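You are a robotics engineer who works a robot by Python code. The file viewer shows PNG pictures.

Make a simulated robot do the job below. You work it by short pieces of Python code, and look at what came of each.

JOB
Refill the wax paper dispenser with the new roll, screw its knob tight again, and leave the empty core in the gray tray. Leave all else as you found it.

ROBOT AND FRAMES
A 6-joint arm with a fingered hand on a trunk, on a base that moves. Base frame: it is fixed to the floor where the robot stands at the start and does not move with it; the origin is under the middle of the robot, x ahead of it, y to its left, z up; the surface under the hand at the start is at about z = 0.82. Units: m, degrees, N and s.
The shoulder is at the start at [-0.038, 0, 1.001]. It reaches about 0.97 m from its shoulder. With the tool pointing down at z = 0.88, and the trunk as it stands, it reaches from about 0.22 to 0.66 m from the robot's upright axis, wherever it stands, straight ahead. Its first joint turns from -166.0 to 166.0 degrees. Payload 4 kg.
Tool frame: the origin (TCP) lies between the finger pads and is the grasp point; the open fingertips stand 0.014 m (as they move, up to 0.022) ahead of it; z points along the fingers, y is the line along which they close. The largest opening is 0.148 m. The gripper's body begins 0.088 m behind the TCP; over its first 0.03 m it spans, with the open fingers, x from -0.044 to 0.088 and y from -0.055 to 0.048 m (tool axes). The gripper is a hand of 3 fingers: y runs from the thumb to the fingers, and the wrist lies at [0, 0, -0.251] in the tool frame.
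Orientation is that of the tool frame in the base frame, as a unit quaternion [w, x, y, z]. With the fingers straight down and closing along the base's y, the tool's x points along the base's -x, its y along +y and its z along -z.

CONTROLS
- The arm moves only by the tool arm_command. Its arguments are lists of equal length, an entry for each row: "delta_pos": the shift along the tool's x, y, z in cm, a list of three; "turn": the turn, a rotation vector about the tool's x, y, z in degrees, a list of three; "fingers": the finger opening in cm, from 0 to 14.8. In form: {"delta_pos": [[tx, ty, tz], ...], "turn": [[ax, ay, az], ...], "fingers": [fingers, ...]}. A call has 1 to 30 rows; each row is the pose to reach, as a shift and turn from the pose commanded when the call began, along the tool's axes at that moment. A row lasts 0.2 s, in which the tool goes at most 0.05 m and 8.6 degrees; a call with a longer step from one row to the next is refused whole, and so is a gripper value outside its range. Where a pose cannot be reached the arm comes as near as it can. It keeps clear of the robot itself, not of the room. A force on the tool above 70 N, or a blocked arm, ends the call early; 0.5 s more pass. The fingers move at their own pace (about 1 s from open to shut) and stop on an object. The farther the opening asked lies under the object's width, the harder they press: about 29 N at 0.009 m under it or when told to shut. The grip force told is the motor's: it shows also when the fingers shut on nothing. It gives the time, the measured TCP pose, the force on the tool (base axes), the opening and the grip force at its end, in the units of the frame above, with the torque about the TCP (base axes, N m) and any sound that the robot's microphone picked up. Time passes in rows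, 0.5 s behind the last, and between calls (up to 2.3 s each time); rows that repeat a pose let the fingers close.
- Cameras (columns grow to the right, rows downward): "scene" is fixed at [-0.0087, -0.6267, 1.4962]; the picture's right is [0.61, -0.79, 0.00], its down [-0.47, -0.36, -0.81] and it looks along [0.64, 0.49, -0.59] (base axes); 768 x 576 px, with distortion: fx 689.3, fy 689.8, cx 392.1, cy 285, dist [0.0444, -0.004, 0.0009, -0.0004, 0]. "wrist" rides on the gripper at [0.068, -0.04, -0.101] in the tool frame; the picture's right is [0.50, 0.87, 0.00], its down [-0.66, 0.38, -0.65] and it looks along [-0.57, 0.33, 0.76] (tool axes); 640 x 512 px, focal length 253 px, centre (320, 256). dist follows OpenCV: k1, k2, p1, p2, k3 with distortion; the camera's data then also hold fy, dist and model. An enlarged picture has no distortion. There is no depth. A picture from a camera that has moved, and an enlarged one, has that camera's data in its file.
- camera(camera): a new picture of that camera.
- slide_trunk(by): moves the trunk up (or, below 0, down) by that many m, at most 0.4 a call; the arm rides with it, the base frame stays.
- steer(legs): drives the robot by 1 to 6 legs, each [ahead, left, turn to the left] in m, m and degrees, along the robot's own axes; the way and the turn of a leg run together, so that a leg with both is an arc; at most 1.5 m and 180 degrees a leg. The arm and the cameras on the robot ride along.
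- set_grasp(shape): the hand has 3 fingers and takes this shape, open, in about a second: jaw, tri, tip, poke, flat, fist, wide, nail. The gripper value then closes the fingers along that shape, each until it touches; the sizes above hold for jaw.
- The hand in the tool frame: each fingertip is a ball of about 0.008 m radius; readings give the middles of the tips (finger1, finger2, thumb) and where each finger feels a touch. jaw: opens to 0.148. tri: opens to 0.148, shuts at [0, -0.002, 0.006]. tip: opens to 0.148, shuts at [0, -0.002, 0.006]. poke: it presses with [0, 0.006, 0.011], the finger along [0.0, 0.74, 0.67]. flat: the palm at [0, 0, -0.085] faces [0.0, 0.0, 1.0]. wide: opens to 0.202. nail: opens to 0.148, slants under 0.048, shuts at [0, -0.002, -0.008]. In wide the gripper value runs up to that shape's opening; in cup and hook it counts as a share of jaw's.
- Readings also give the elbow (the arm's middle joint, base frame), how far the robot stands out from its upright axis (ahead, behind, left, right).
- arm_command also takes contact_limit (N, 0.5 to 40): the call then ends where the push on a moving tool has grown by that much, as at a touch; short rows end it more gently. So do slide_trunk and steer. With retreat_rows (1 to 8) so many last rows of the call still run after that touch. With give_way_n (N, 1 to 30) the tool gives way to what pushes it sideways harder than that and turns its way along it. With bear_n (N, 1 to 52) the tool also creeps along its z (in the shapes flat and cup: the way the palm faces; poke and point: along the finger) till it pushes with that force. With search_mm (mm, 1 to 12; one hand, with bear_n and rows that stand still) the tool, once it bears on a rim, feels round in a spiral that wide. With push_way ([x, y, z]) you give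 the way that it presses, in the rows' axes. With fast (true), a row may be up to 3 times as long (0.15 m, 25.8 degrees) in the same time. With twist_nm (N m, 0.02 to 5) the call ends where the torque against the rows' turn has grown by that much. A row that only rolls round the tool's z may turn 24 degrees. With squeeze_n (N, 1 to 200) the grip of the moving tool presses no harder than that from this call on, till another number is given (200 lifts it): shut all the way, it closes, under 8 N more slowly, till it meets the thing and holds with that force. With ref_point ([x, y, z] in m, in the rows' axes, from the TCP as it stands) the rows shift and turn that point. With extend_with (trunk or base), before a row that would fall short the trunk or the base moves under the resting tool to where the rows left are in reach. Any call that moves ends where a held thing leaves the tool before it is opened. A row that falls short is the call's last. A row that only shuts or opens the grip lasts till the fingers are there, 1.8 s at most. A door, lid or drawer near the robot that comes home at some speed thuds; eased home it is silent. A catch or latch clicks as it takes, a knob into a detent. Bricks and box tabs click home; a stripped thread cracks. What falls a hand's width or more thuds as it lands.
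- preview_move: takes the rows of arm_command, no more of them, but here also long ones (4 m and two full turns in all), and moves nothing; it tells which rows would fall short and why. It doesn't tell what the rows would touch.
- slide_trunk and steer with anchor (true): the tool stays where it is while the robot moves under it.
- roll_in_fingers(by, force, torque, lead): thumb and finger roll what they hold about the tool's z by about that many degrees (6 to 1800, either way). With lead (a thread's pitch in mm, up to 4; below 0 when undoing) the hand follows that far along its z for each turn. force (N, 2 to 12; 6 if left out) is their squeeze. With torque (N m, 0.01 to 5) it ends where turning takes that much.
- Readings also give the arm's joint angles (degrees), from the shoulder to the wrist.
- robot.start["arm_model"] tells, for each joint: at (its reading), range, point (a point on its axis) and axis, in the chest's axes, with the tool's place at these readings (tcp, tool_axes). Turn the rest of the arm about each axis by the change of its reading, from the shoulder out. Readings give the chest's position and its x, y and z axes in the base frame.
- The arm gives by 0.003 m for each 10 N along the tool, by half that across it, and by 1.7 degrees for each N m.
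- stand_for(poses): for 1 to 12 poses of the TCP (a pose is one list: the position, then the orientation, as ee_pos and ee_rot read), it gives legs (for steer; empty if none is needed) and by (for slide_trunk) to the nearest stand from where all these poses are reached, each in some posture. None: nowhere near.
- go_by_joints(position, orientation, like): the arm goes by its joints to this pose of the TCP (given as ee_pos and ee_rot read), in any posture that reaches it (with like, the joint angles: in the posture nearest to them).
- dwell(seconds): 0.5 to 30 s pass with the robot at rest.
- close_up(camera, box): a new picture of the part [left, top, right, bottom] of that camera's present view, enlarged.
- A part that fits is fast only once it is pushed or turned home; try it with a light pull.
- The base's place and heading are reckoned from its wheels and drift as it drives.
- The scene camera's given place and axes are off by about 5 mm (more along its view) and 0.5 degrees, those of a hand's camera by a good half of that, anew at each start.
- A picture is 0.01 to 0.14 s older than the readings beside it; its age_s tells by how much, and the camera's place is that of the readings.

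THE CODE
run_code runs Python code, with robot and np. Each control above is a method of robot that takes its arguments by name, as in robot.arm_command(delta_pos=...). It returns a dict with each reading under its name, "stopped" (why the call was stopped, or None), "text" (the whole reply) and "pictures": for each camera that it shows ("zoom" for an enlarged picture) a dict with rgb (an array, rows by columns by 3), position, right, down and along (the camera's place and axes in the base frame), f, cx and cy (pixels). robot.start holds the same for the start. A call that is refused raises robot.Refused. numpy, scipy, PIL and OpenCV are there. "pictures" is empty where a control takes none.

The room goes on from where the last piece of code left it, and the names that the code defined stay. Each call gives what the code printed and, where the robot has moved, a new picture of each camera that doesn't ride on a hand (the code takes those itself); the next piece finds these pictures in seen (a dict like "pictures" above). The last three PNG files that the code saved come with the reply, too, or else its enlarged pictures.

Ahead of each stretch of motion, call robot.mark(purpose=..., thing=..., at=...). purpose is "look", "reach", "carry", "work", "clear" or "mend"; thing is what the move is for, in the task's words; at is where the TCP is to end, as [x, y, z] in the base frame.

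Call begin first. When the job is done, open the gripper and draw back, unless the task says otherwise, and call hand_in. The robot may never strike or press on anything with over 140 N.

Request:
begin()

```text
The code runs in /workdir/runs/start0.
t: 0.0
ee_pos: [0.4641, 0.0068, 1.0582]
ee_rot: [0.0, 0.0, 1.0, 0.0]
ft_force: [-0.1, -0.2, 0.7]
wrist_torque: [0.0, 0.03, 0.0]
finger_gap: 0.1477
grasp_force: 0.1
shape: jaw
fingertips: [[0.0712, 0.0408, 0.0062], [-0.071, 0.0407, 0.0062], [0.0, -0.0822, 0.0059]]
joint angles: [-0.9, 7.4, 0.0, 83.2, -0.2, 78.1, -89.1]
elbow: [0.1197, 0.0006, 1.3432]
trunk travel left (down, up): [-0.15, 0.167]
robot x, y, heading: [0.0011, 0.0022, -0.1]
stands out: [0.547, 0.316, 0.34, 0.26]
chest position: [-0.0669, -0.0, 1.0065]
chest axes: [[0.9806, 0.0, -0.196], [0.0, 1.0, 0.0], [0.196, 0.0, 0.9806]]
at 0 s; pictures: scene
```

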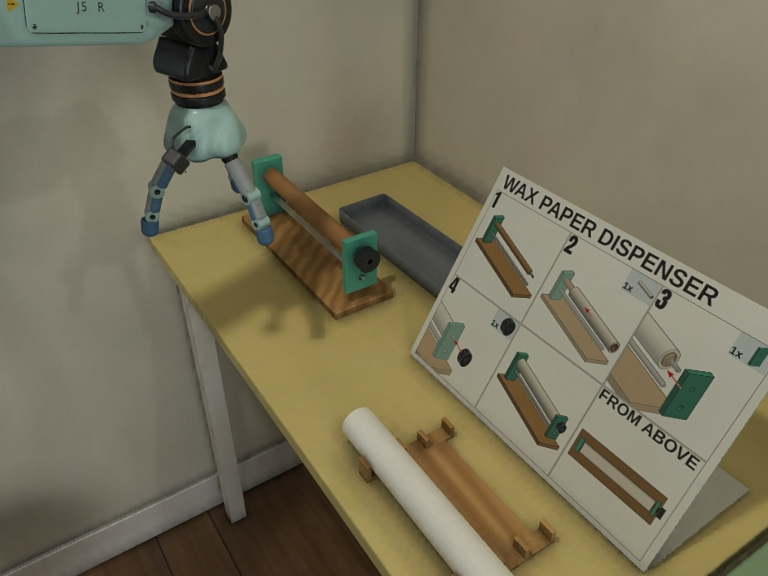

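```python
from PIL import Image
import cv2
def save(p,name):
    Image.fromarray(p['rgb']).save(name)
print(robot.start.keys())
print(robot.start['arm_model'])
r=robot.close_up(camera='scene',box=[230,130,430,330]); save(r['pictures']['zoom'],'a.png')
print({k:v for k,v in r['pictures']['zoom'].items() if k!='rgb'})
r=robot.close_up(camera='scene',box=[400,160,768,576]); save(r['pictures']['zoom'],'b.png')
r=robot.camera(camera='wrist'); save(r['pictures']['wrist'],'c.png')
print({k:v for k,v in r['pictures']['wrist'].items() if k!='rgb'})
print({k:v for k,v in robot.start['pictures']['scene'].items() if k!='rgb'})
```

```text
dict_keys(['stopped', 'text', 't', 'ee_pos', 'ee_rot', 'ft_force', 'wrist_torque', 'finger_gap', 'grasp_force', 'shape', 'fingertips', 'joint angles', 'elbow', 'trunk travel left (down, up)', 'robot x, y, heading', 'stands out', 'chest position', 'chest axes', 'pictures', 'arm_model'])
{'at': [-0.89, 7.38, 0.0, 83.18, -0.18, 78.12, -89.09], 'range': [[-164.0, 164.0], [-84.0, 118.0], [0.0, 0.0], [2.0, 147.0], [-164.0, 164.0], [-115.0, 115.0], [-172.0, 172.0]], 'point': [[0.03, 0.0, -0.1675], [0.03, 0.0, 0.0], [0.0444, 0.0002, 0.1114], [0.1158, 0.0013, 0.3664], [0.2267, 0.003, 0.4034], [0.4617, 0.0067, 0.4011], [0.4754, 0.0067, 0.3325]], 'axis': [[0.0, 0.0, -1.0], [-0.0155, 0.9999, 0.0], [0.0, 0.0, 0.0], [-0.0155, 0.9999, 0.0], [0.9998, 0.0155, -0.0097], [-0.0155, 0.9999, -0.0032], [0.1963, 0.0, -0.9805]], 'slides': [False, False, False, False, False, False, False], 'tcp': [0.5109, 0.0067, 0.1553], 'tool_axes': [[-0.9805, -0.0001, -0.1963], [0.0, 1.0, -0.0001], [0.1963, 0.0, -0.9805]]}
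{'position': array([-0.0087, -0.6267,  1.4962]), 'right': array([ 0.607 , -0.7947,  0.    ]), 'down': array([-0.4664, -0.3562, -0.8097]), 'along': array([ 0.6435,  0.4915, -0.5869]), 'f': 1989.6, 'cx': 562.5, 'cy': 446.3, 'age_s': 0.099}
{'position': array([ 0.3954, -0.0341,  1.1603]), 'right': array([-0.4991,  0.8665,  0.0012]), 'down': array([0.6566, 0.3773, 0.6531]), 'along': array([ 0.5654,  0.3268, -0.7573]), 'f': 252.7, 'cx': 320.0, 'cy': 256.0, 'age_s': 0.074}
{'position': array([-0.0087, -0.6267,  1.4962]), 'right': array([ 0.607 , -0.7947,  0.    ]), 'down': array([-0.4664, -0.3562, -0.8097]), 'along': array([ 0.6435,  0.4915, -0.5869]), 'f': 689.3, 'cx': 392.1, 'cy': 285.0, 'fy': 689.8, 'dist': array([ 0.0444, -0.004 ,  0.0009, -0.0004,  0.    ]), 'model': 'radial', 'age_s': 0.099}
at 0 s; pictures: a.png, b.png, c.png
```

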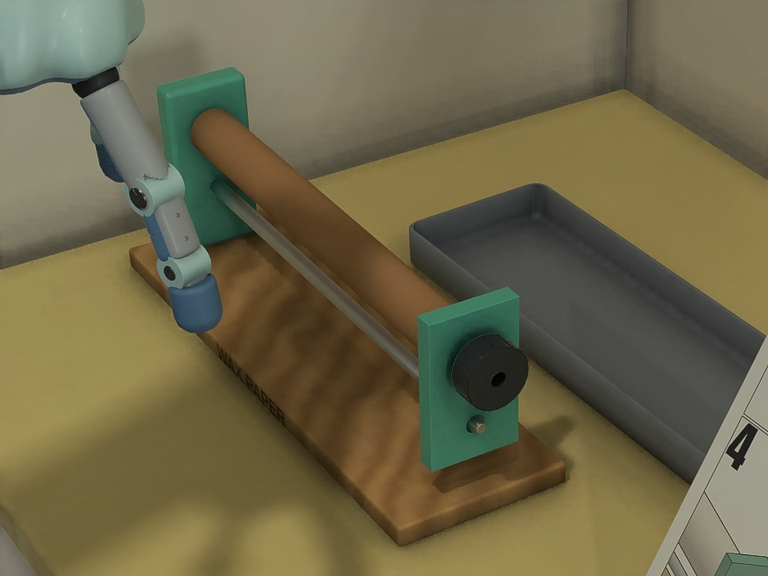

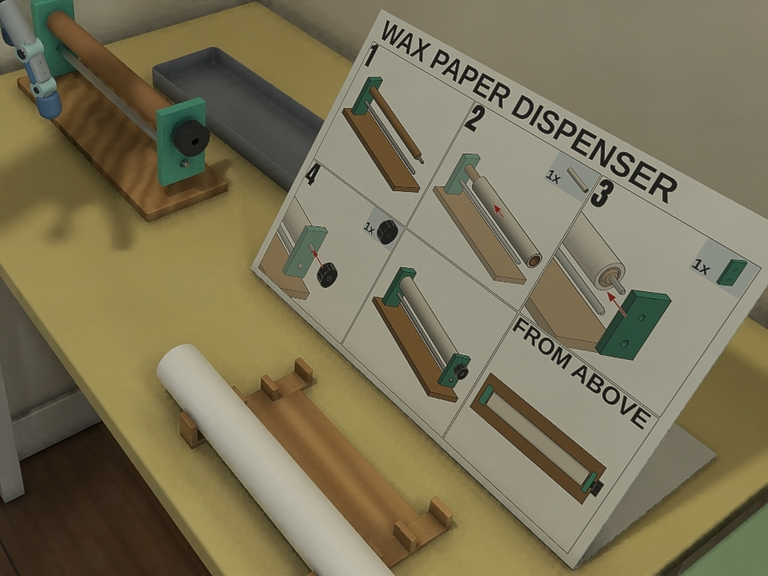

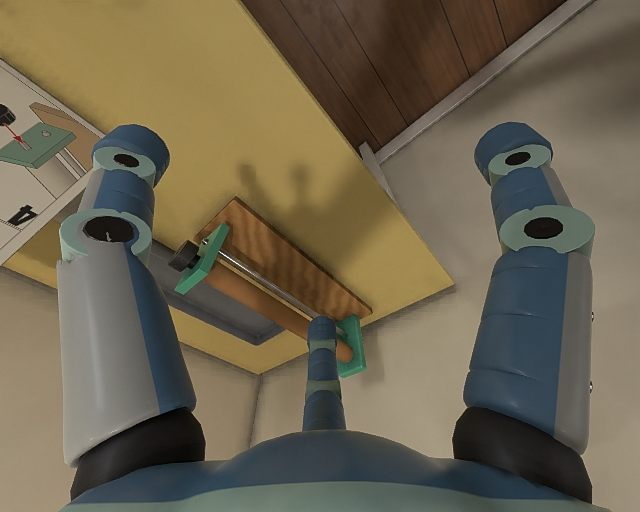

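```python
def zoom(cam,box,name):
    r=robot.close_up(camera=cam,box=box); p=r['pictures']['zoom']; save(p,name); return p
z1=zoom('scene',[470,200,630,380],'a.png')
z2=zoom('scene',[590,270,768,440],'b.png')
z3=zoom('scene',[405,280,600,470],'c.png')
```

```text
at 0 s; pictures: a.png, b.png, c.png
```

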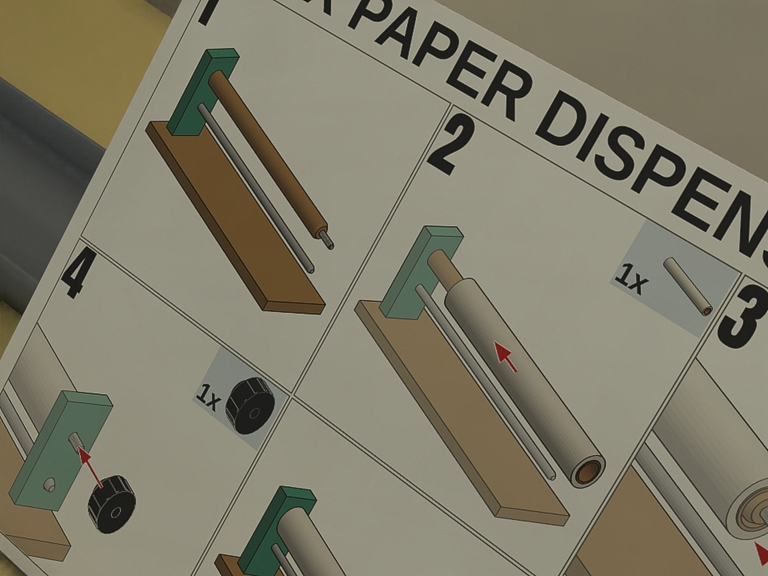

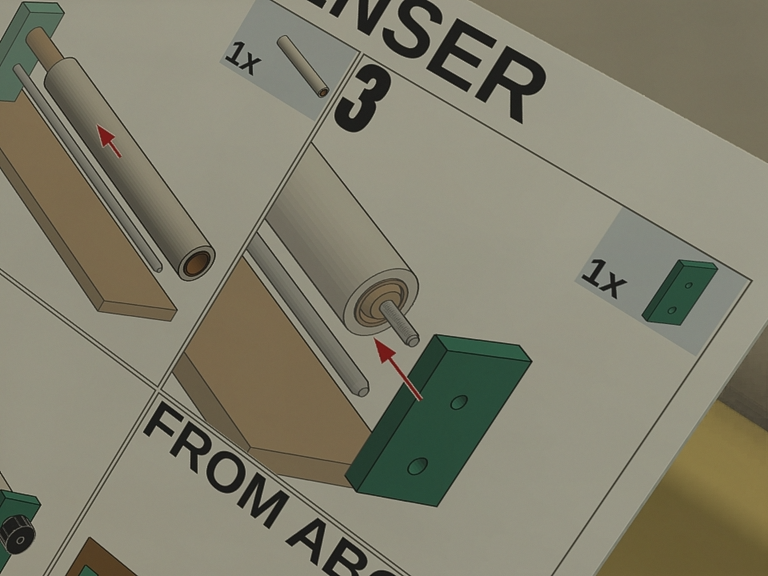

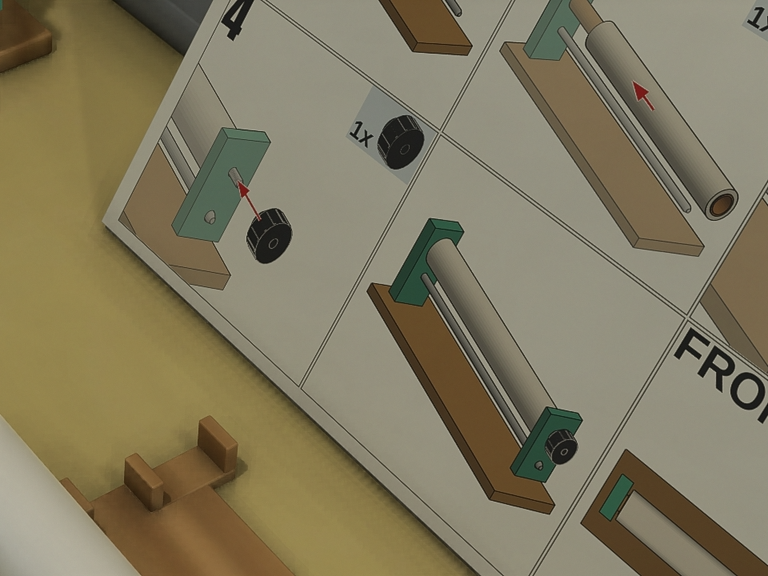

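```python
z4=zoom('scene',[320,215,410,325],'a.png')
z5=zoom('scene',[320,390,580,576],'b.png')
z6=zoom('wrist',[150,180,400,390],'c.png')
```

```text
at 0 s; pictures: a.png, b.png, c.png
```

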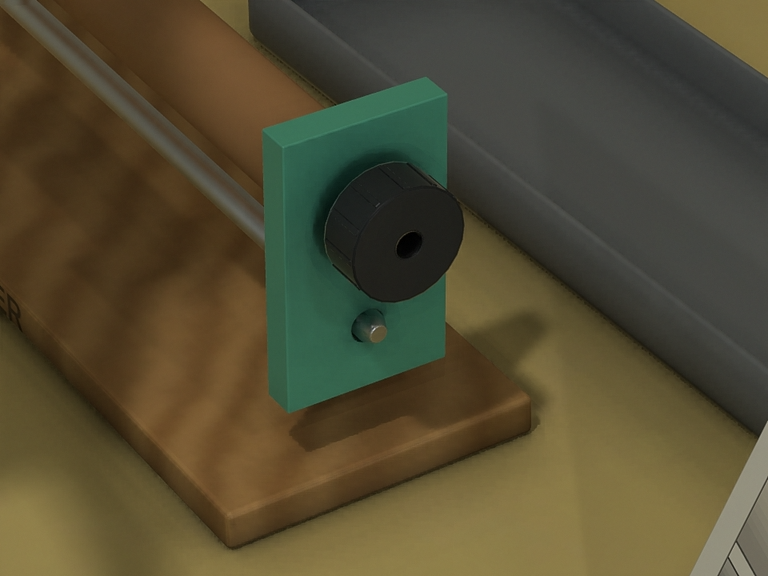

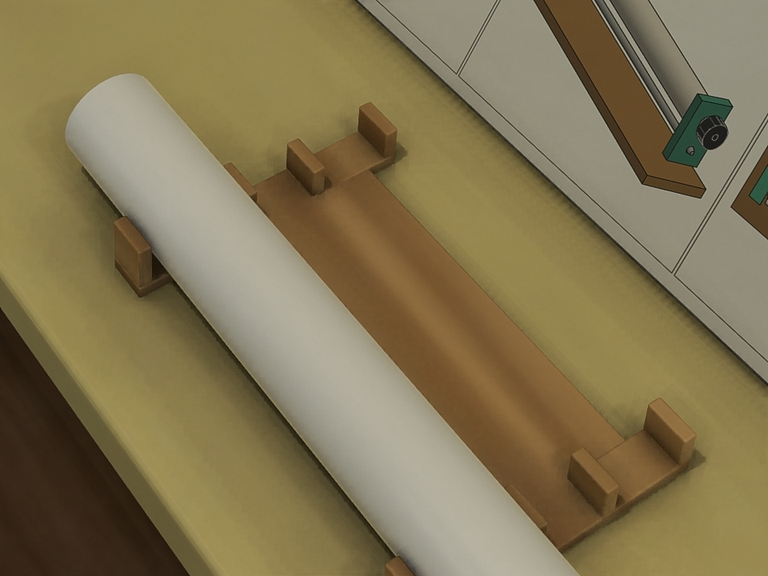

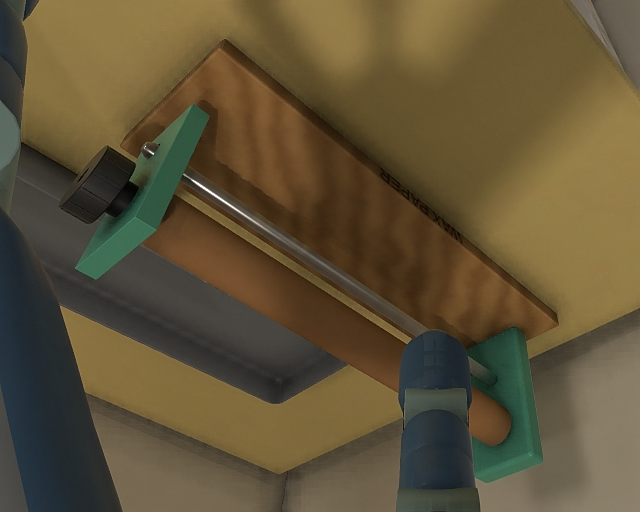

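```python
from scipy.spatial.transform import Rotation as Rot
np.set_printoptions(precision=4,suppress=True,linewidth=150)
def ray(p,u,v):
    if 'dist' in p and p.get('dist') is not None:
        K=np.array([[p['f'],0,p['cx']],[0,p.get('fy',p['f']),p['cy']],[0,0,1]])
        x,y=cv2.undistortPoints(np.array([[[u,v]]],float),K,np.array(p['dist']))[0,0]
    else:
        x=(u-p['cx'])/p['f']; y=(v-p['cy'])/p['f']
    d=np.array(p['along'])+x*np.array(p['right'])+y*np.array(p['down'])
    return np.array(p['position']),d/np.linalg.norm(d)
def onz(p,u,v,z):
    o,d=ray(p,u,v); return o+d*(z-o[2])/d[2]
def onplane(p,u,v,P,n):
    o,d=ray(p,u,v); return o+d*np.dot(P-o,n)/np.dot(d,n)
def tri(*obs):
    A=np.zeros((3,3));b=np.zeros(3);rs=[]
    for p,u,v in obs:
        o,d=ray(p,u,v);M=np.eye(3)-np.outer(d,d);A+=M;b+=M@o;rs.append((o,M))
    X=np.linalg.solve(A,b)
    return X,[round(float(np.linalg.norm(M@(X-o)))*1000,1) for o,M in rs]
def proj(p,X):
    X=np.array(X,float);d=X-np.array(p['position'])
    x=d@np.array(p['right'])/(d@np.array(p['along']));y=d@np.array(p['down'])/(d@np.array(p['along']))
    if 'dist' in p and p.get('dist') is not None:
        k1,k2,p1,p2,k3=p['dist'];r2=x*x+y*y;s=1+k1*r2+k2*r2**2+k3*r2**3
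        x,y=x*s+2*p1*x*y+p2*(r2+2*x*x),y*s+p1*(r2+2*y*y)+2*p2*x*y
    return np.array([p['cx']+p['f']*x,p['cy']+p.get('fy',p['f'])*y])
z7=zoom('wrist',[160,190,266,296],'a.png')
z8=zoom('wrist',[300,290,406,396],'b.png')
z9=zoom('scene',[225,135,353,231],'c.png')
for z in (z4,z6,z7,z8,z9): print(z['rgb'].shape,z['f'],z['cx'],z['cy'])
```

```text
(576, 768, 3) 3612.9 525.7 366.4
(512, 640, 3) 616.1 429.7 185.3
(512, 640, 3) 1220.6 836.8 318.8
(512, 640, 3) 1220.6 160.6 -164.2
(576, 768, 3) 4143.8 1002.0 899.4
at 0 s; pictures: a.png, b.png, c.png
```

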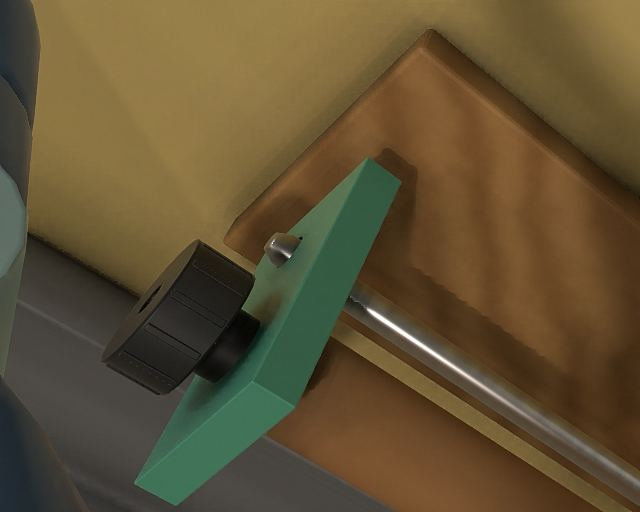

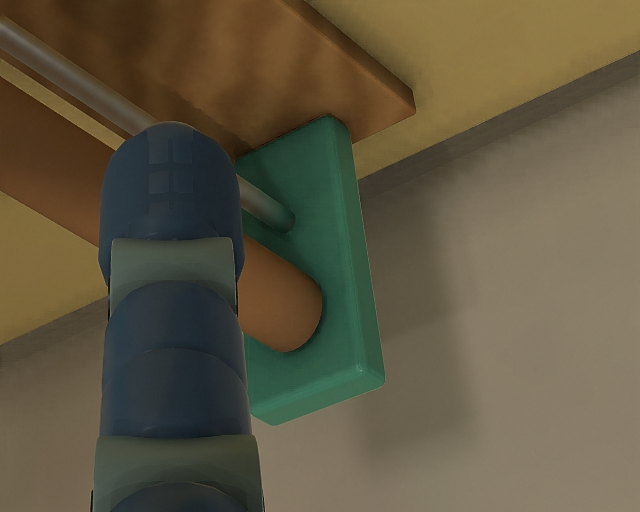

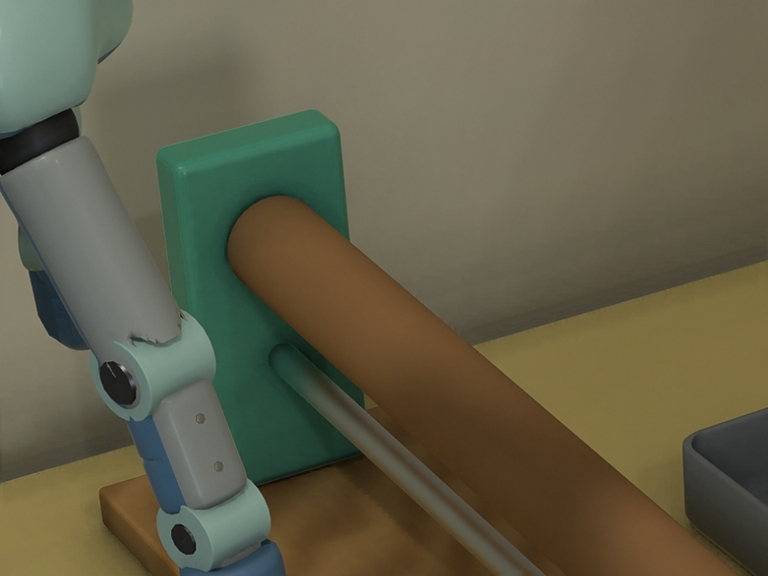

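```python
pts={'tfl':((283,148),(253,381)),'tbl':((262,130),(295,405)),'tfr':((448,94),(135,483)),'tbr':((427,77),(177,505)),
'bfl':((289,413),(369,157)),'bbl':((270,394),(402,181)),'rodtip':((378,333),(268,248)),'knob':((409,245),(149,299)),
'base_nl':((230,517),(424,46)),'base_nlb':((233,548),(432,29)),'base_nr':((531,397),(224,241))}
P={}
for k,(a,b) in pts.items():
    P[k],e=tri((z4,*a),(z7,*b));print(k,P[k],e)
pts2={'post_tfl':((178,168),(362,369)),'post_tbl':((157,152),(385,381)),'rodroot':((285,358),(284,218)),'base_fl':((101,490),(412,91)),'base_flb':((103,520),(416,112))}
for k,(a,b) in pts2.items():
    P[k],e=tri((z9,*a),(z8,*b));print(k,P[k],e)
S=robot.start['pictures']['scene']
for n,(u,v) in {'tablecorner':(151,238),'tablefar':(414,162),'tableedge':(385,575),'card_bl':(411,353),'card_br':(645,570)}.items(): print(n,onz(S,u,v,0.82))
```

```text
tfl [ 0.6313 -0.0535  0.9534] [2.2, 2.2]
tbl [ 0.6342 -0.0431  0.9537] [2.0, 2.0]
tfr [ 0.6829 -0.0713  0.9527] [2.3, 2.3]
tbr [ 0.6866 -0.0605  0.9526] [2.2, 2.2]
bfl [ 0.6295 -0.0532  0.8616] [2.3, 2.3]
bbl [ 0.6332 -0.0425  0.8614] [2.1, 2.1]
rodtip [ 0.6544 -0.0678  0.8841] [3.4, 3.4]
knob [ 0.6478 -0.085   0.9249] [2.4, 2.4]
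base_nl [ 0.6029 -0.0517  0.8378] [1.8, 1.8]
base_nlb [ 0.6035 -0.0519  0.8261] [2.1, 2.1]
base_nr [ 0.7028 -0.0867  0.8396] [2.2, 2.2]
post_tfl [0.7264 0.2387 0.9571] [0.3, 0.3]
post_tbl [0.7302 0.2517 0.9569] [0.2, 0.2]
rodroot [0.75   0.2281 0.8878] [0.4, 0.4]
base_fl [0.6856 0.2466 0.8626] [1.9, 1.9]
base_flb [0.7303 0.2963 0.819 ] [4.7, 4.7]
tablecorner [0.5812 0.3801 0.82  ]
tablefar [1.1307 0.1825 0.82  ]
tableedge [ 0.3153 -0.3699  0.82  ]
card_bl [ 0.6143 -0.1859  0.82  ]
card_br [ 0.4879 -0.5835  0.82  ]
at 0 s; pictures: none, as the robot has not moved
```

```python
z10=zoom('wrist',[0,50,180,290],'a.png')
z11=zoom('scene',[395,260,535,400],'b.png')
z12=zoom('scene',[560,400,768,576],'c.png')
```

```text
at 0 s; pictures: a.png, b.png, c.png
```

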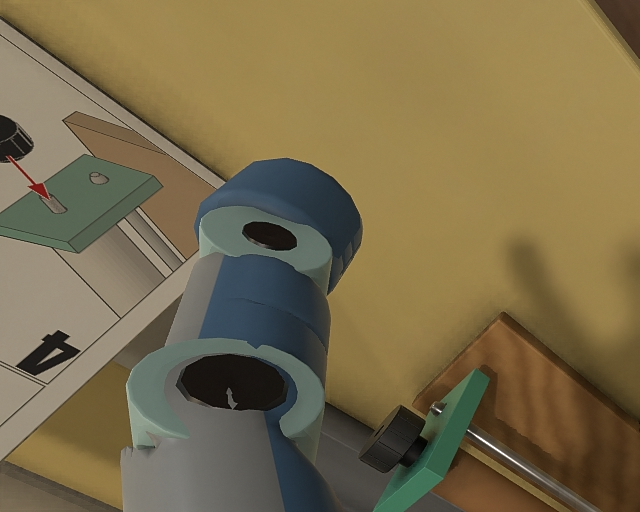

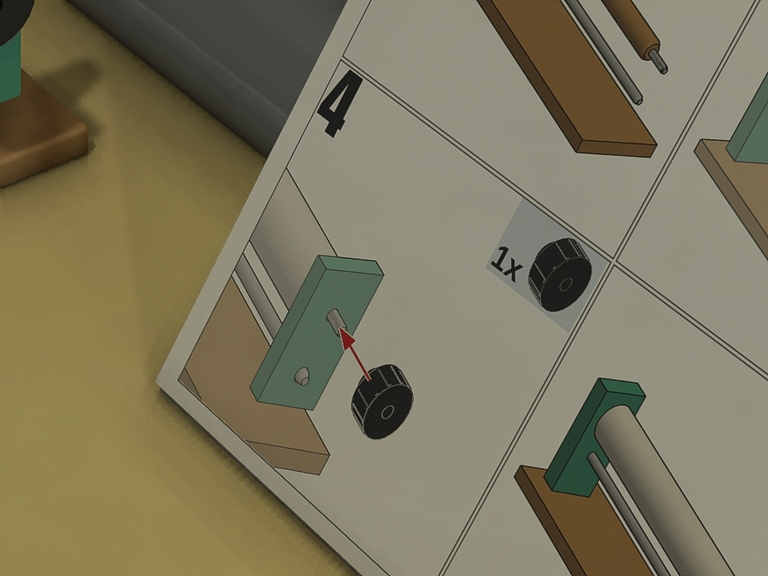

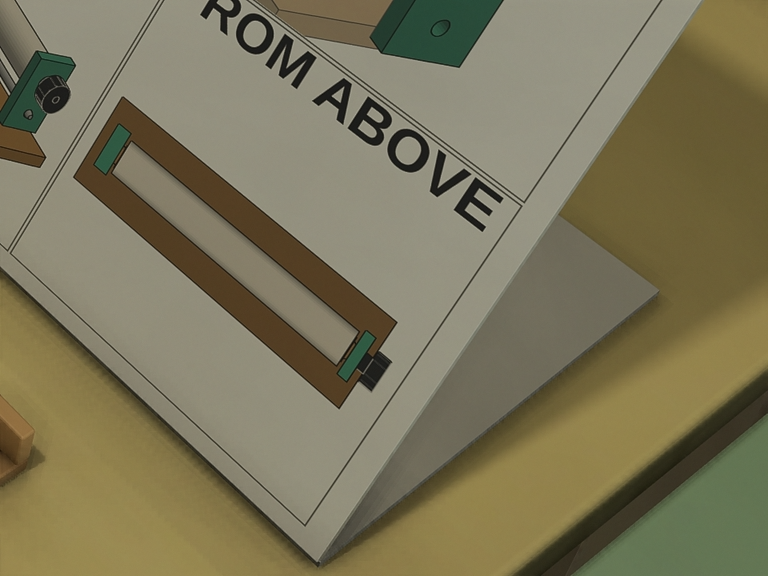

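```python
ang=np.radians(19.0)
A=np.array([np.sin(ang),np.cos(ang),0]);B=np.array([np.cos(ang),-np.sin(ang),0]);U=np.array([0,0,1.])
O=np.array([0.6571,-0.0624,0.0])  # plate outer face, centre line
def abz(X): X=np.array(X)-O; return np.array([X@A,X@B,X[2]])
def W(a,b,z): return O+a*A+b*B+z*U
for k in P: print(k,abz(P[k]))
cp={'four':((334,135),(61,331)),'pin':((302,376),(97,178)),'platetl':((318,255),(77,253)),'platebl':((250,387),(162,186)),'arrow':((341,328),(50,197)),'basec':((321,475),(77,111))}
C=[]
for k,(a,b) in cp.items():
    X,e=tri((z11,*a),(z10,*b));print(k,abz(X),e);C.append(X)
bl=onz(z11,156,382,0.825);br=onz(z12,317,563,0.825);print('bl',abz(bl),'br',abz(br))
d=(br-bl)/np.linalg.norm(br-bl)
tl=onplane(S,503,167,bl,d);print('tl',abz(tl), np.degrees(np.arctan2(abz(tl)[1]-abz(bl)[1],tl[2]-bl[2])))
for n,(u,v),z in [('tray_fl',(339,208),0.85),('tray_fr',(384,193),0.85),('tray_flb',(340,222),0.825),('tray_nl',(437,297),0.825),('tray_nr',(463,245),0.85),('rolltop',(357,408),0.89),('tablecorner',(151,238),0.825),('tablefar',(414,162),0.825),('tableedge',(385,575),0.825)]:
    print(n,abz(onz(S,u,v,z)))
for n,(u,v),z in [('rack1',(140,297),0.825),('rack2',(398,160),0.825),('rack3',(695,465),0.825)]:
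    print(n,abz(onz(z5,u,v,z)))
print('robot',abz([0,0,0]))
```

```text
tfl [ 0.     -0.0273  0.9534]
tbl [ 0.0108 -0.0279  0.9537]
tfr [-0.      0.0273  0.9527]
tbr [0.0114 0.0273 0.9526]
bfl [-0.0003 -0.0291  0.8616]
bbl [ 0.011  -0.0291  0.8614]
rodtip [-0.006  -0.0008  0.8841]
knob [-0.0243 -0.0014  0.9249]
base_nl [-0.0075 -0.0547  0.8378]
base_nlb [-0.0075 -0.0541  0.8261]
base_nr [-0.0081  0.0511  0.8396]
post_tfl [ 0.3073 -0.0325  0.9571]
post_tbl [ 0.3208 -0.0331  0.9569]
rodroot [ 0.3049 -0.0067  0.8878]
base_fl [ 0.3015 -0.0736  0.8626]
base_flb [ 0.363  -0.0475  0.819 ]
four [-0.157   0.0512  0.9282] [2.6, 2.6]
pin [-0.1939  0.0141  0.8661] [3.2, 3.2]
platetl [-0.1758  0.0325  0.8979] [3.2, 3.2]
platebl [-0.1765  0.006   0.8522] [3.1, 3.1]
arrow [-0.1981  0.0255  0.8842] [2.5, 2.5]
basec [-0.219   0.004   0.8456] [2.9, 2.9]
bl [-0.1338 -0.0051  0.825 ] br [-0.5507  0.0025  0.825 ]
tl [-0.1311  0.1447  1.0808] 30.343989768019792
tray_fl [0.2535 0.1015 0.85  ]
tray_fr [0.256  0.2045 0.85  ]
tray_flb [0.245  0.0975 0.825 ]
tray_nl [-0.0471  0.1093  0.825 ]
tray_nr [0.0223 0.2159 0.85  ]
rolltop [-0.24  -0.157  0.89 ]
tablecorner [ 0.3852 -0.2175  0.825 ]
tablefar [0.3773 0.362  0.825 ]
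tableedge [-0.4045 -0.2247  0.825 ]
rack1 [-0.2959 -0.1789  0.825 ]
rack2 [-0.2963 -0.0485  0.825 ]
rack3 [-0.4746 -0.0477  0.825 ]
robot [-0.1549 -0.6416  0.    ]
at 0 s; pictures: none, as the robot has not moved
```

```python
def q2R(q): return Rot.from_quat([q[1],q[2],q[3],q[0]]).as_matrix()
def R2q(R):
    q=Rot.from_matrix(R).as_quat(); return [float(q[3]),float(q[0]),float(q[1]),float(q[2])]
def mkR(z,y):
    z=np.array(z,float);z/=np.linalg.norm(z);y=np.array(y,float);y=y-z*(y@z);y/=np.linalg.norm(y)
    return np.column_stack([np.cross(y,z),y,z])
def rot(axis,deg): return Rot.from_rotvec(np.array(axis,float)/np.linalg.norm(axis)*np.radians(deg)).as_matrix()
AM=robot.start['arm_model']
def fk(q,chest=None,full=False):
    cp,ca=(robot.start['chest position'],robot.start['chest axes']) if chest is None else chest
    Rc=np.array(ca).T;cp=np.array(cp)
    R=np.eye(3);t=np.zeros(3);pts=[]
    for i in range(7):
        ax=np.array(AM['axis'][i]);p=np.array(AM['point'][i])
        pts.append(cp+Rc@(R@p+t))
        if np.linalg.norm(ax)<0.5: continue
        Ri=rot(ax,q[i]-AM['at'][i]);ti=p-Ri@p
        t=R@ti+t;R=R@Ri
    X=cp+Rc@(R@np.array(AM['tcp'])+t);RR=Rc@R@np.array(AM['tool_axes']).T
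    return (X,RR,pts) if full else (X,RR)
print(fk(robot.start['joint angles'],full=True))
def pose(X,R): return [float(x) for x in X]+R2q(R)
ncard=-B*np.cos(np.radians(30))+U*np.sin(np.radians(30))
Rk=mkR(A,np.cross(A,ncard))   # tool x = card normal
print(Rk[:,0],ncard)
Rd=mkR(-U,A)
Rcore=mkR(-U,B); Rcore2=mkR(-U,-B)
print('cam side',abz(O+Rcore@np.array([0.068,-0.04,0])),abz(O+Rcore2@np.array([0.068,-0.04,0])))
PS={'knob':pose(W(-0.022,0,0.925),Rk),'plate':pose(W(0.01,0,0.955),Rd),'core':pose(W(0.15,0,0.93),Rcore),'coreout':pose(W(-0.18,0,0.93),Rcore),'tray':pose(W(0.09,0.155,0.85),Rcore),'roll':pose(W(-0.385,-0.14,0.86),Rcore)}
for k,v in PS.items(): print(k,robot.stand_for(poses=[v])['text'])
print(robot.stand_for(poses=list(PS.values()))['text'])
```

```text
(array([0.4645, 0.0067, 1.0584]), array([[-1.    , -0.0004, -0.    ],
       [-0.0005,  1.    , -0.0003],
       [ 0.    , -0.0004, -1.    ]]), [array([-0.0703,  0.    ,  0.8364]), array([-0.0375,  0.    ,  1.0006]), array([-0.0015,  0.0002,  1.107 ]), array([0.1186, 0.0013, 1.343 ]), array([0.2346, 0.003 , 1.3575]), array([0.4646, 0.0068, 1.309 ]), array([0.4645, 0.0068, 1.2391])])
[-0.8188  0.282   0.5   ] [-0.8188  0.282   0.5   ]
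cam side [ 0.068 -0.04   0.   ] [-0.068  0.04   0.   ]
knob legs: [[0.15, 0.0, 0.0]]
by: 0.0
plate legs: [[0.15, 0.0, 0.0]]
by: 0.1
core legs: [[0.225, 0.0, 0.0]]
by: 0.0
coreout legs: [[0.15, 0.0, 0.0]]
by: 0.0
tray legs: [[0.3, 0.0, 0.0]]
by: 0.0
roll legs: []
by: 0.1
legs: [[0.3, 0.0, 0.0]]
by: 0.0
at 0 s; pictures: scene
```

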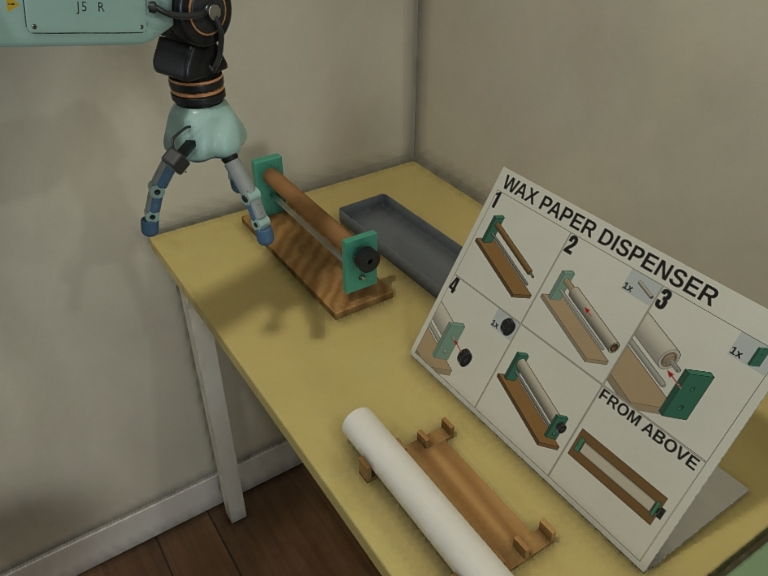

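```python
z13=zoom('scene',[100,0,340,180],'a.png')
z14=zoom('scene',[110,110,300,260],'b.png')
for n,(u,v) in {'leg':(237,521),'baseboard':(130,546),'bb2':(300,466)}.items(): print(n,abz(onz(S,u,v,0.0)),onz(S,u,v,0.0))
X0=np.array(robot.start['ee_pos']);R0=q2R(robot.start['ee_rot'])
for t in robot.start['fingertips']: print(proj(z14,X0+R0@np.array(t)))
for zz in (-0.088,-0.1,-0.118,-0.136,-0.16,-0.2,-0.251):
    X=X0+R0@np.array([0,0,zz]);print(zz,proj(z13,X),'mm/px',1000*(X-z13['position'])@z13['along']/z13['f'])
print(proj(z13,X0+R0@np.array([0.068,-0.04,-0.101])))
```

```text
leg [ 0.3472 -0.1813  0.    ] [0.5988 0.3249 0.    ]
baseboard [ 0.427  -0.4211  0.    ] [0.398  0.4785 0.    ]
bb2 [0.4121 0.0279 0.    ] [0.8177 0.3181 0.    ]
[187.8751 460.1855]
[520.0596 293.833 ]
[619.7535 489.3656]
-0.088 [348.1629 471.1786] mm/px 0.3696654885186853
-0.1 [343.0967 440.8571] mm/px 0.36649448446645655
-0.118 [335.3308 394.3781] mm/px 0.36173797838811345
-0.136 [327.358  346.6605] mm/px 0.35698147230977045
-0.16 [316.3911 281.0233] mm/px 0.35063946420531295
-0.2 [297.204  166.1875] mm/px 0.34006945069788386
-0.251 [270.9391   8.9914] mm/px 0.32659268347591175
[264.5954 534.4097]
at 0 s; pictures: a.png, b.png
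```

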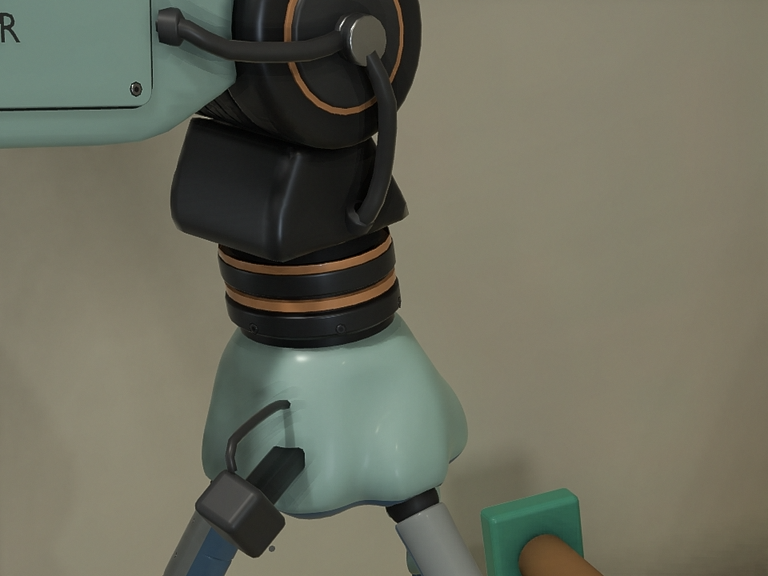

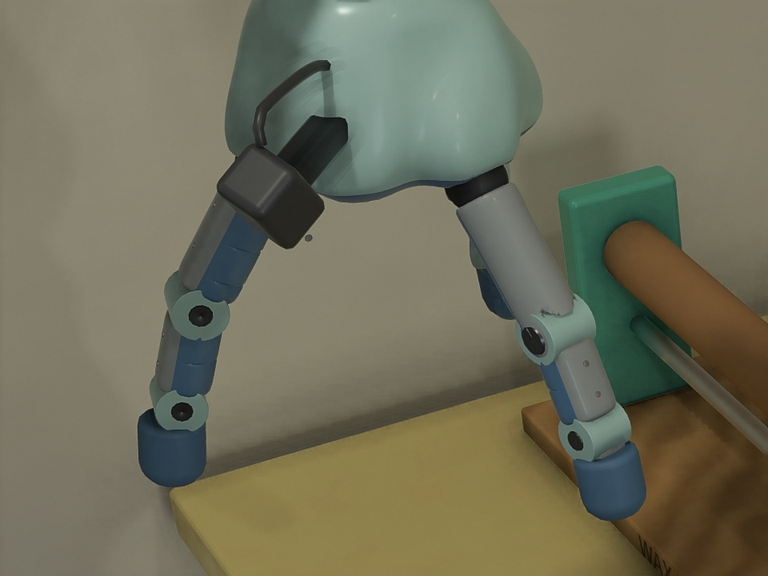

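```python
from scipy.optimize import least_squares
idx=[0,1,3,4,5,6]
lo=np.array([AM['range'][i][0] for i in idx]);hi=np.array([AM['range'][i][1] for i in idx])
def ik(X,R,q0,chest):
    def f(v):
        q=np.zeros(7);q[idx]=v;x,r=fk(q,chest)
        return np.r_[(x-X)*1000,Rot.from_matrix(r@R.T).as_rotvec()*200]
    v0=np.clip(np.array(q0,float)[idx],lo+1e-3,hi-1e-3)
    s=least_squares(f,v0,bounds=(lo,hi));q=np.zeros(7);q[idx]=s.x
    return q,float(np.linalg.norm(s.fun))
def tiltR(R,deg):  # lean the wrist away from the card
    return rot(np.cross(A,-ncard),deg)@R
Rk3=tiltR(Rk,3);print(abz(O-0.25*Rk3[:,2]))
def chain(poses,q,chest):
    X,R=fk(q,chest)
    for n,X2,R2 in poses:
        rv=Rot.from_matrix(R2@R.T).as_rotvec();worst=0
        for s in np.linspace(0,1,7)[1:]:
            q,e=ik(X+(X2-X)*s,Rot.from_rotvec(rv*s).as_matrix()@R,q,chest);worst=max(worst,e)
        print('%-9s'%n,np.round(q[idx]),round(worst,1));X,R=X2,R2
    return q
Rtray=rot(A,0)@Rcore2
for bx,by in [(0.18,0.0)]:
    ch=(np.array(robot.start['chest position'])+[bx,by,0],robot.start['chest axes'])
    for Rc in (Rcore,Rcore2):
        chain([('knob',W(-0.025,0,0.925),Rk3),('knobdown',W(-0.03,-0.13,0.85),Rd),('plate',W(0.01,0,0.96),Rd),('plateup',W(0.01,0,0.99),Rd),('core',W(0.14,0,0.935),Rc),('coreout',W(-0.19,0,0.935),Rc),('over',W(0.09,0.0,1.0),Rc),('overtray',W(0.09,0.155,0.96),Rc),('tray',W(0.09,0.155,0.85),Rc),('roll',W(-0.385,-0.15,0.86),Rc)],np.array(robot.start['joint angles']),ch)
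```

```text
[-0.2497 -0.0113  0.0065]
knob      [  37.   42.   99.   79.  102. -122.] 0.0
knobdown  [  8.   5. 126.   2.  38. -81.] 0.0
plate     [  6.  14.  90.   1.  65. -78.] 0.0
plateup   [  7.  12.  87.   1.  69. -78.] 0.0
core      [-8. 22. 82. -2. 65. 27.] 0.0
coreout   [ 31.  15.  94.   7.  61. -14.] 0.0
over      [-3. 16. 80. -1. 73. 22.] 0.0
overtray  [ 2. 52. 20.  0. 96. 17.] 0.0
tray      [ 2. 50. 43.  0. 76. 17.] 0.0
roll      [ 60.  17. 112.  14.  46. -50.] 0.0
knob      [  37.   42.   99.   79.  102. -122.] 0.0
knobdown  [  8.   5. 126.   2.  38. -81.] 0.0
plate     [  6.  14.  90.   1.  65. -78.] 0.0
plateup   [  7.  12.  87.   1.  69. -78.] 0.0
core      [  -8.   22.   82.   -2.   65. -153.] 0.0
coreout   [  24.   14.   97.   -7.   57. -172.] 48.8
over      [  -3.   16.   80.   -1.   73. -158.] 36.0
overtray  [   3.   52.   20.    0.   96. -163.] 0.0
tray      [   2.   50.   43.    0.   76. -163.] 0.0
roll      [  46.   12.  127.  -30.   24. -172.] 88.3
at 0 s; pictures: none, as the robot has not moved
```

```python
robot.mark(purpose='reach',thing='dispenser knob',at=[0.644,0.007,1.058])
r=robot.steer(legs=[[0.18,0,0]])
print(r['text'])
last=r
w1=robot.camera(camera='wrist')['pictures']['wrist'];save(w1,'a.png')
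```

```text
t: 1.8
ee_pos: [0.6466, 0.0075, 1.0578]
ee_rot: [0.0, -0.001, 1.0, 0.0]
ft_force: [-0.9, 0.0, 0.3]
wrist_torque: [-0.01, 0.0, 0.0]
finger_gap: 0.1477
grasp_force: 0.0
shape: jaw
fingertips: [[0.0712, 0.0408, 0.0062], [-0.071, 0.0407, 0.0062], [0.0, -0.0822, 0.0059]]
joint angles: [-0.9, 7.4, 0.0, 83.2, -0.2, 78.1, -89.1]
elbow: [0.3, 0.0004, 1.3445]
trunk travel left (down, up): [-0.15, 0.167]
robot x, y, heading: [0.1829, -0.002, -0.0]
stands out: [0.547, 0.315, 0.34, 0.26]
chest position: [0.1145, 0.0014, 1.0065]
chest axes: [[0.9805, 0.0024, -0.1964], [-0.0025, 1.0, 0.0], [0.1964, 0.0005, 0.9805]]
at 2 s; pictures: scene, a.png
```

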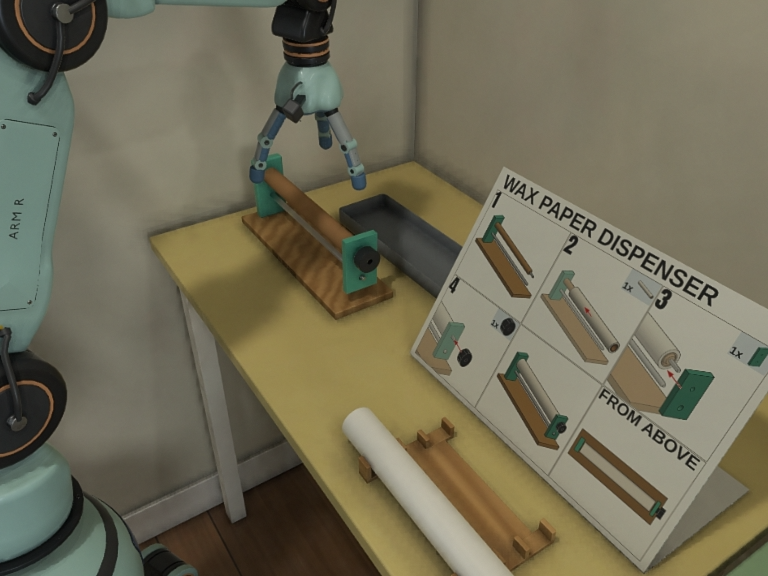

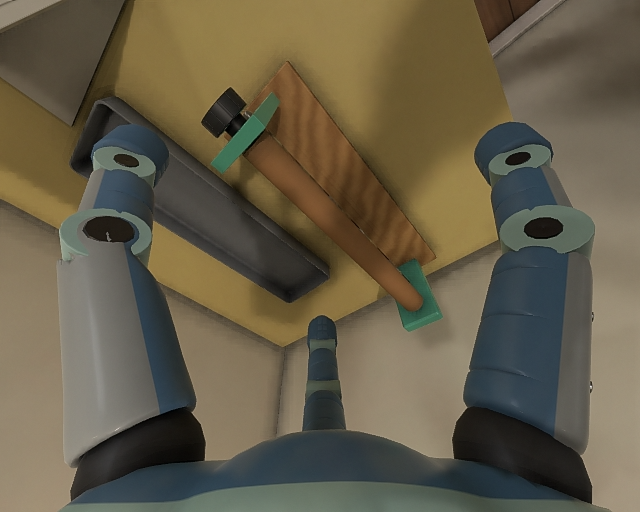

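```python
z20=zoom('wrist',[190,55,330,185],'a.png')
z21=zoom('wrist',[350,230,470,340],'b.png')
z22=zoom('wrist',[0,0,340,320],'c.png')
z23=zoom('scene',[230,60,390,200],'d.png')
```

```text
at 2 s; pictures: b.png, c.png, d.png
```

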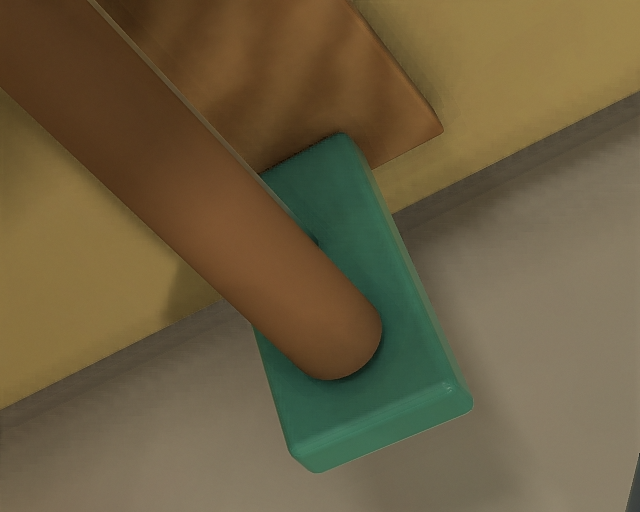

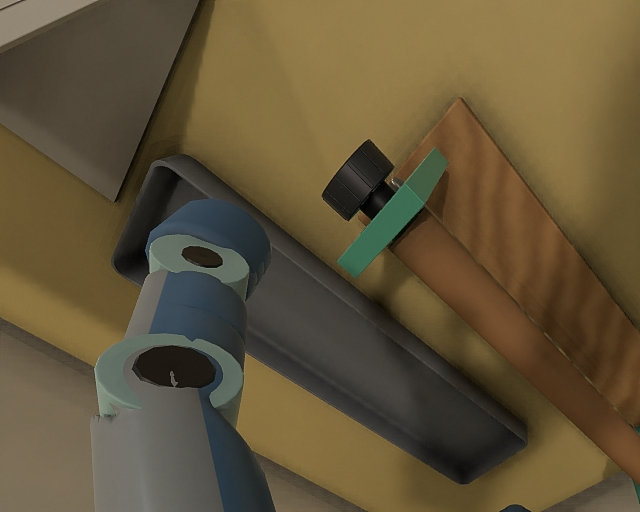

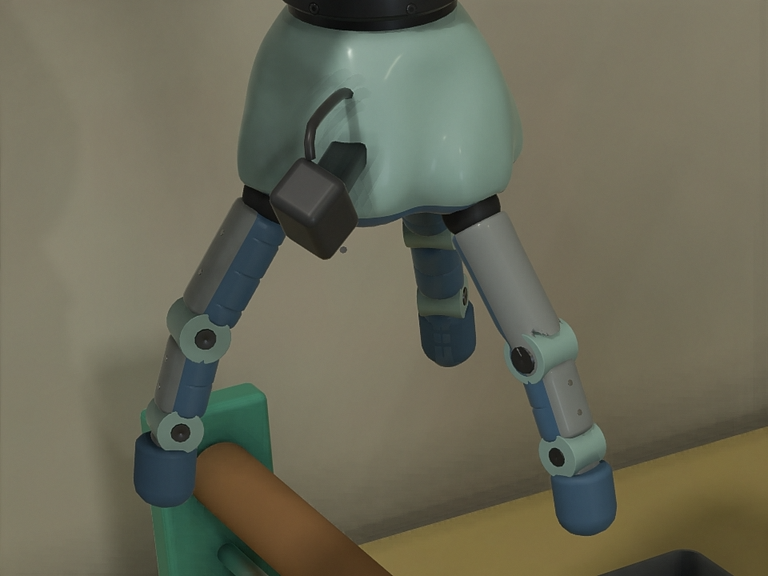

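View /workdir/runs/start0/a.png

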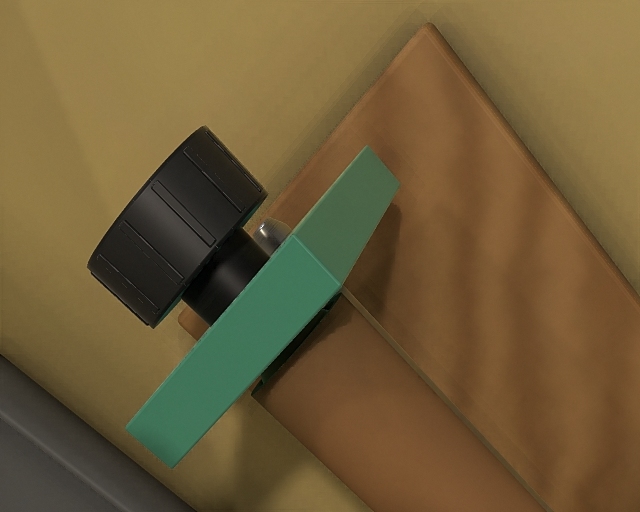

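```python
def camcorr(p,kind,v):
    # returns corrected camera dict
    Rm=np.column_stack([p['right'],p['down'],p['along']]);pos=np.array(p['position'],float)
    if kind=='s':
        pos=pos+v[0:3];Rm=Rm@Rot.from_rotvec(v[3:6]).as_matrix()
    else:
        pos=pos+Rm@v[6:9];Rm=Rm@Rot.from_rotvec(v[9:12]).as_matrix()
        if kind=='w0':
            Rz=Rot.from_rotvec([0,0,v[14]]).as_matrix();pos=Rz@pos+np.array([v[12],v[13],0]);Rm=Rz@Rm
    q=dict(p);q.update(position=pos,right=Rm[:,0],down=Rm[:,1],along=Rm[:,2]);return q
names=['ox','oy','ang','ztop','w','h','t','zrod','arod','zax','aknob','L','zpost','wpost','zbase','wbase','abase','roll']
m0=np.array([0.6571,-0.0624,np.radians(19),0.953,0.055,0.092,0.0113,0.885,-0.006,0.925,-0.0243,0.307,0.957,0.055,0.838,0.105,-0.008,0.0])
def modelpts(m):
    d=dict(zip(names,m));a=np.array([np.sin(d['ang']),np.cos(d['ang']),0]);b=np.array([a[1],-a[0],0]);o=np.array([d['ox'],d['oy'],0])
    w=lambda x,y,z:o+x*a+y*b+z*U
    wp=lambda x,y,z:w(x,y+d['roll']*(z-d['zax']),z-d['roll']*y)
    hw=d['w']/2;zt=d['ztop'];zb=zt-d['h'];t=d['t']
    return {'tfl':wp(0,-hw,zt),'tbl':wp(t,-hw,zt),'tfr':wp(0,hw,zt),'tbr':wp(t,hw,zt),'bfl':wp(0,-hw,zb),'bbl':wp(t,-hw,zb),'bfr':wp(0,hw,zb),
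     'rodtip':w(d['arod'],0,d['zrod']),'knob':w(d['aknob'],0,d['zax']),'rodroot':w(d['L'],0,d['zrod']),
     'post_tfl':w(d['L']+0.001,-d['wpost']/2,d['zpost']),'post_tfr':w(d['L']+0.001,d['wpost']/2,d['zpost']),
     'base_nl':w(d['abase'],-d['wbase']/2,d['zbase']),'base_nr':w(d['abase'],d['wbase']/2,d['zbase'])}
OBS=[]
for k,(a,b) in pts.items():
    if k in ('base_nlb',): continue
    s=3.0 if k.startswith('base') or k in('rodtip',) else 1.0
    OBS+=[(z4,'s',k,a,s*1.5),(z7,'w0',k,b,s*1.2)]
OBS+=[(z4,'s','bfr',(445,357),1.5),(z9,'s','post_tfl',(178,168),4),(z9,'s','post_tfr',(334,127),4),(z9,'s','rodroot',(285,358),3),(z8,'w0','post_tfl',(362,369),3),(z8,'w0','rodroot',(284,218),3)]
OBS+=[(z20,'w',k,uv,1.2) for k,uv in {'tfl':(292,234),'tbl':(341,286),'tfr':(125,429),'tbr':(173,468),'bfl':(367,145),'bbl':(399,184)}.items()]
OBS+=[(z20,'w','base_nl',(426,29),3),(z20,'w','base_nr',(180,320),4),(z21,'w','post_tfl',(449,387),3),(z21,'w','post_tfr',(295,450),3)]
X1=np.array(last['ee_pos']);R1=q2R(last['ee_rot'])
TIP=[(z23,'s',X1+R1@np.array(t),uv,5) for t,uv in zip(last['fingertips'],[(165,480),(447,340),(585,508)])]
def solveBA(verbose=True):
    sig=np.r_[[0.005]*3,[np.radians(0.5)]*3,[0.003]*3,[np.radians(0.3)]*3,0.003,0.003,np.radians(0.3)]
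    def f(x):
        v=x[:15];M=modelpts(x[15:]);r=[v/sig,[(x[15+names.index('roll')])/0.01]]
        for p,kind,k,uv,s in OBS: r.append((proj(camcorr(p,kind,v),M[k])-uv)/s)
        for p,kind,X,uv,s in TIP: r.append((proj(camcorr(p,kind,v),X)-uv)/s)
        return np.concatenate(r)
    s=least_squares(f,np.r_[np.zeros(15),m0],x_scale=0.001)
    cov=np.linalg.inv(s.jac.T@s.jac);sd=np.sqrt(np.diag(cov))
    if verbose:
        print('rms',np.sqrt(np.mean(s.fun**2)));print('cam',s.x[:15])
        for i,n in enumerate(names): print(n,round(s.x[15+i]*(57.2958 if n in('ang','roll') else 1),4),'+-',round(sd[15+i]*(57.2958 if n in('ang','roll') else 1),4))
    return s.x[:15],dict(zip(names,s.x[15:])),s
V,D,sol=solveBA()
```

```text
rms 0.5782375905112801
cam [ 0.0015 -0.0028  0.0006  0.0025  0.0042 -0.0069 -0.0026 -0.0029  0.0029 -0.0049 -0.0005  0.0046  0.0034  0.0013  0.0022]
ox 0.6658 +- 0.0024
oy -0.0623 +- 0.002
ang 18.6791 +- 0.2346
ztop 0.9492 +- 0.0021
w 0.0554 +- 0.0004
h 0.0929 +- 0.0007
t 0.0115 +- 0.0002
zrod 0.8788 +- 0.0026
arod -0.0056 +- 0.0009
zax 0.92 +- 0.0023
aknob -0.0241 +- 0.0003
L 0.3173 +- 0.0025
zpost 0.9499 +- 0.0023
wpost 0.0509 +- 0.001
zbase 0.8328 +- 0.0029
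wbase 0.1083 +- 0.0012
abase -0.007 +- 0.0005
roll 0.7141 +- 0.2097
at 2 s; pictures: none, as the robot has not moved
```

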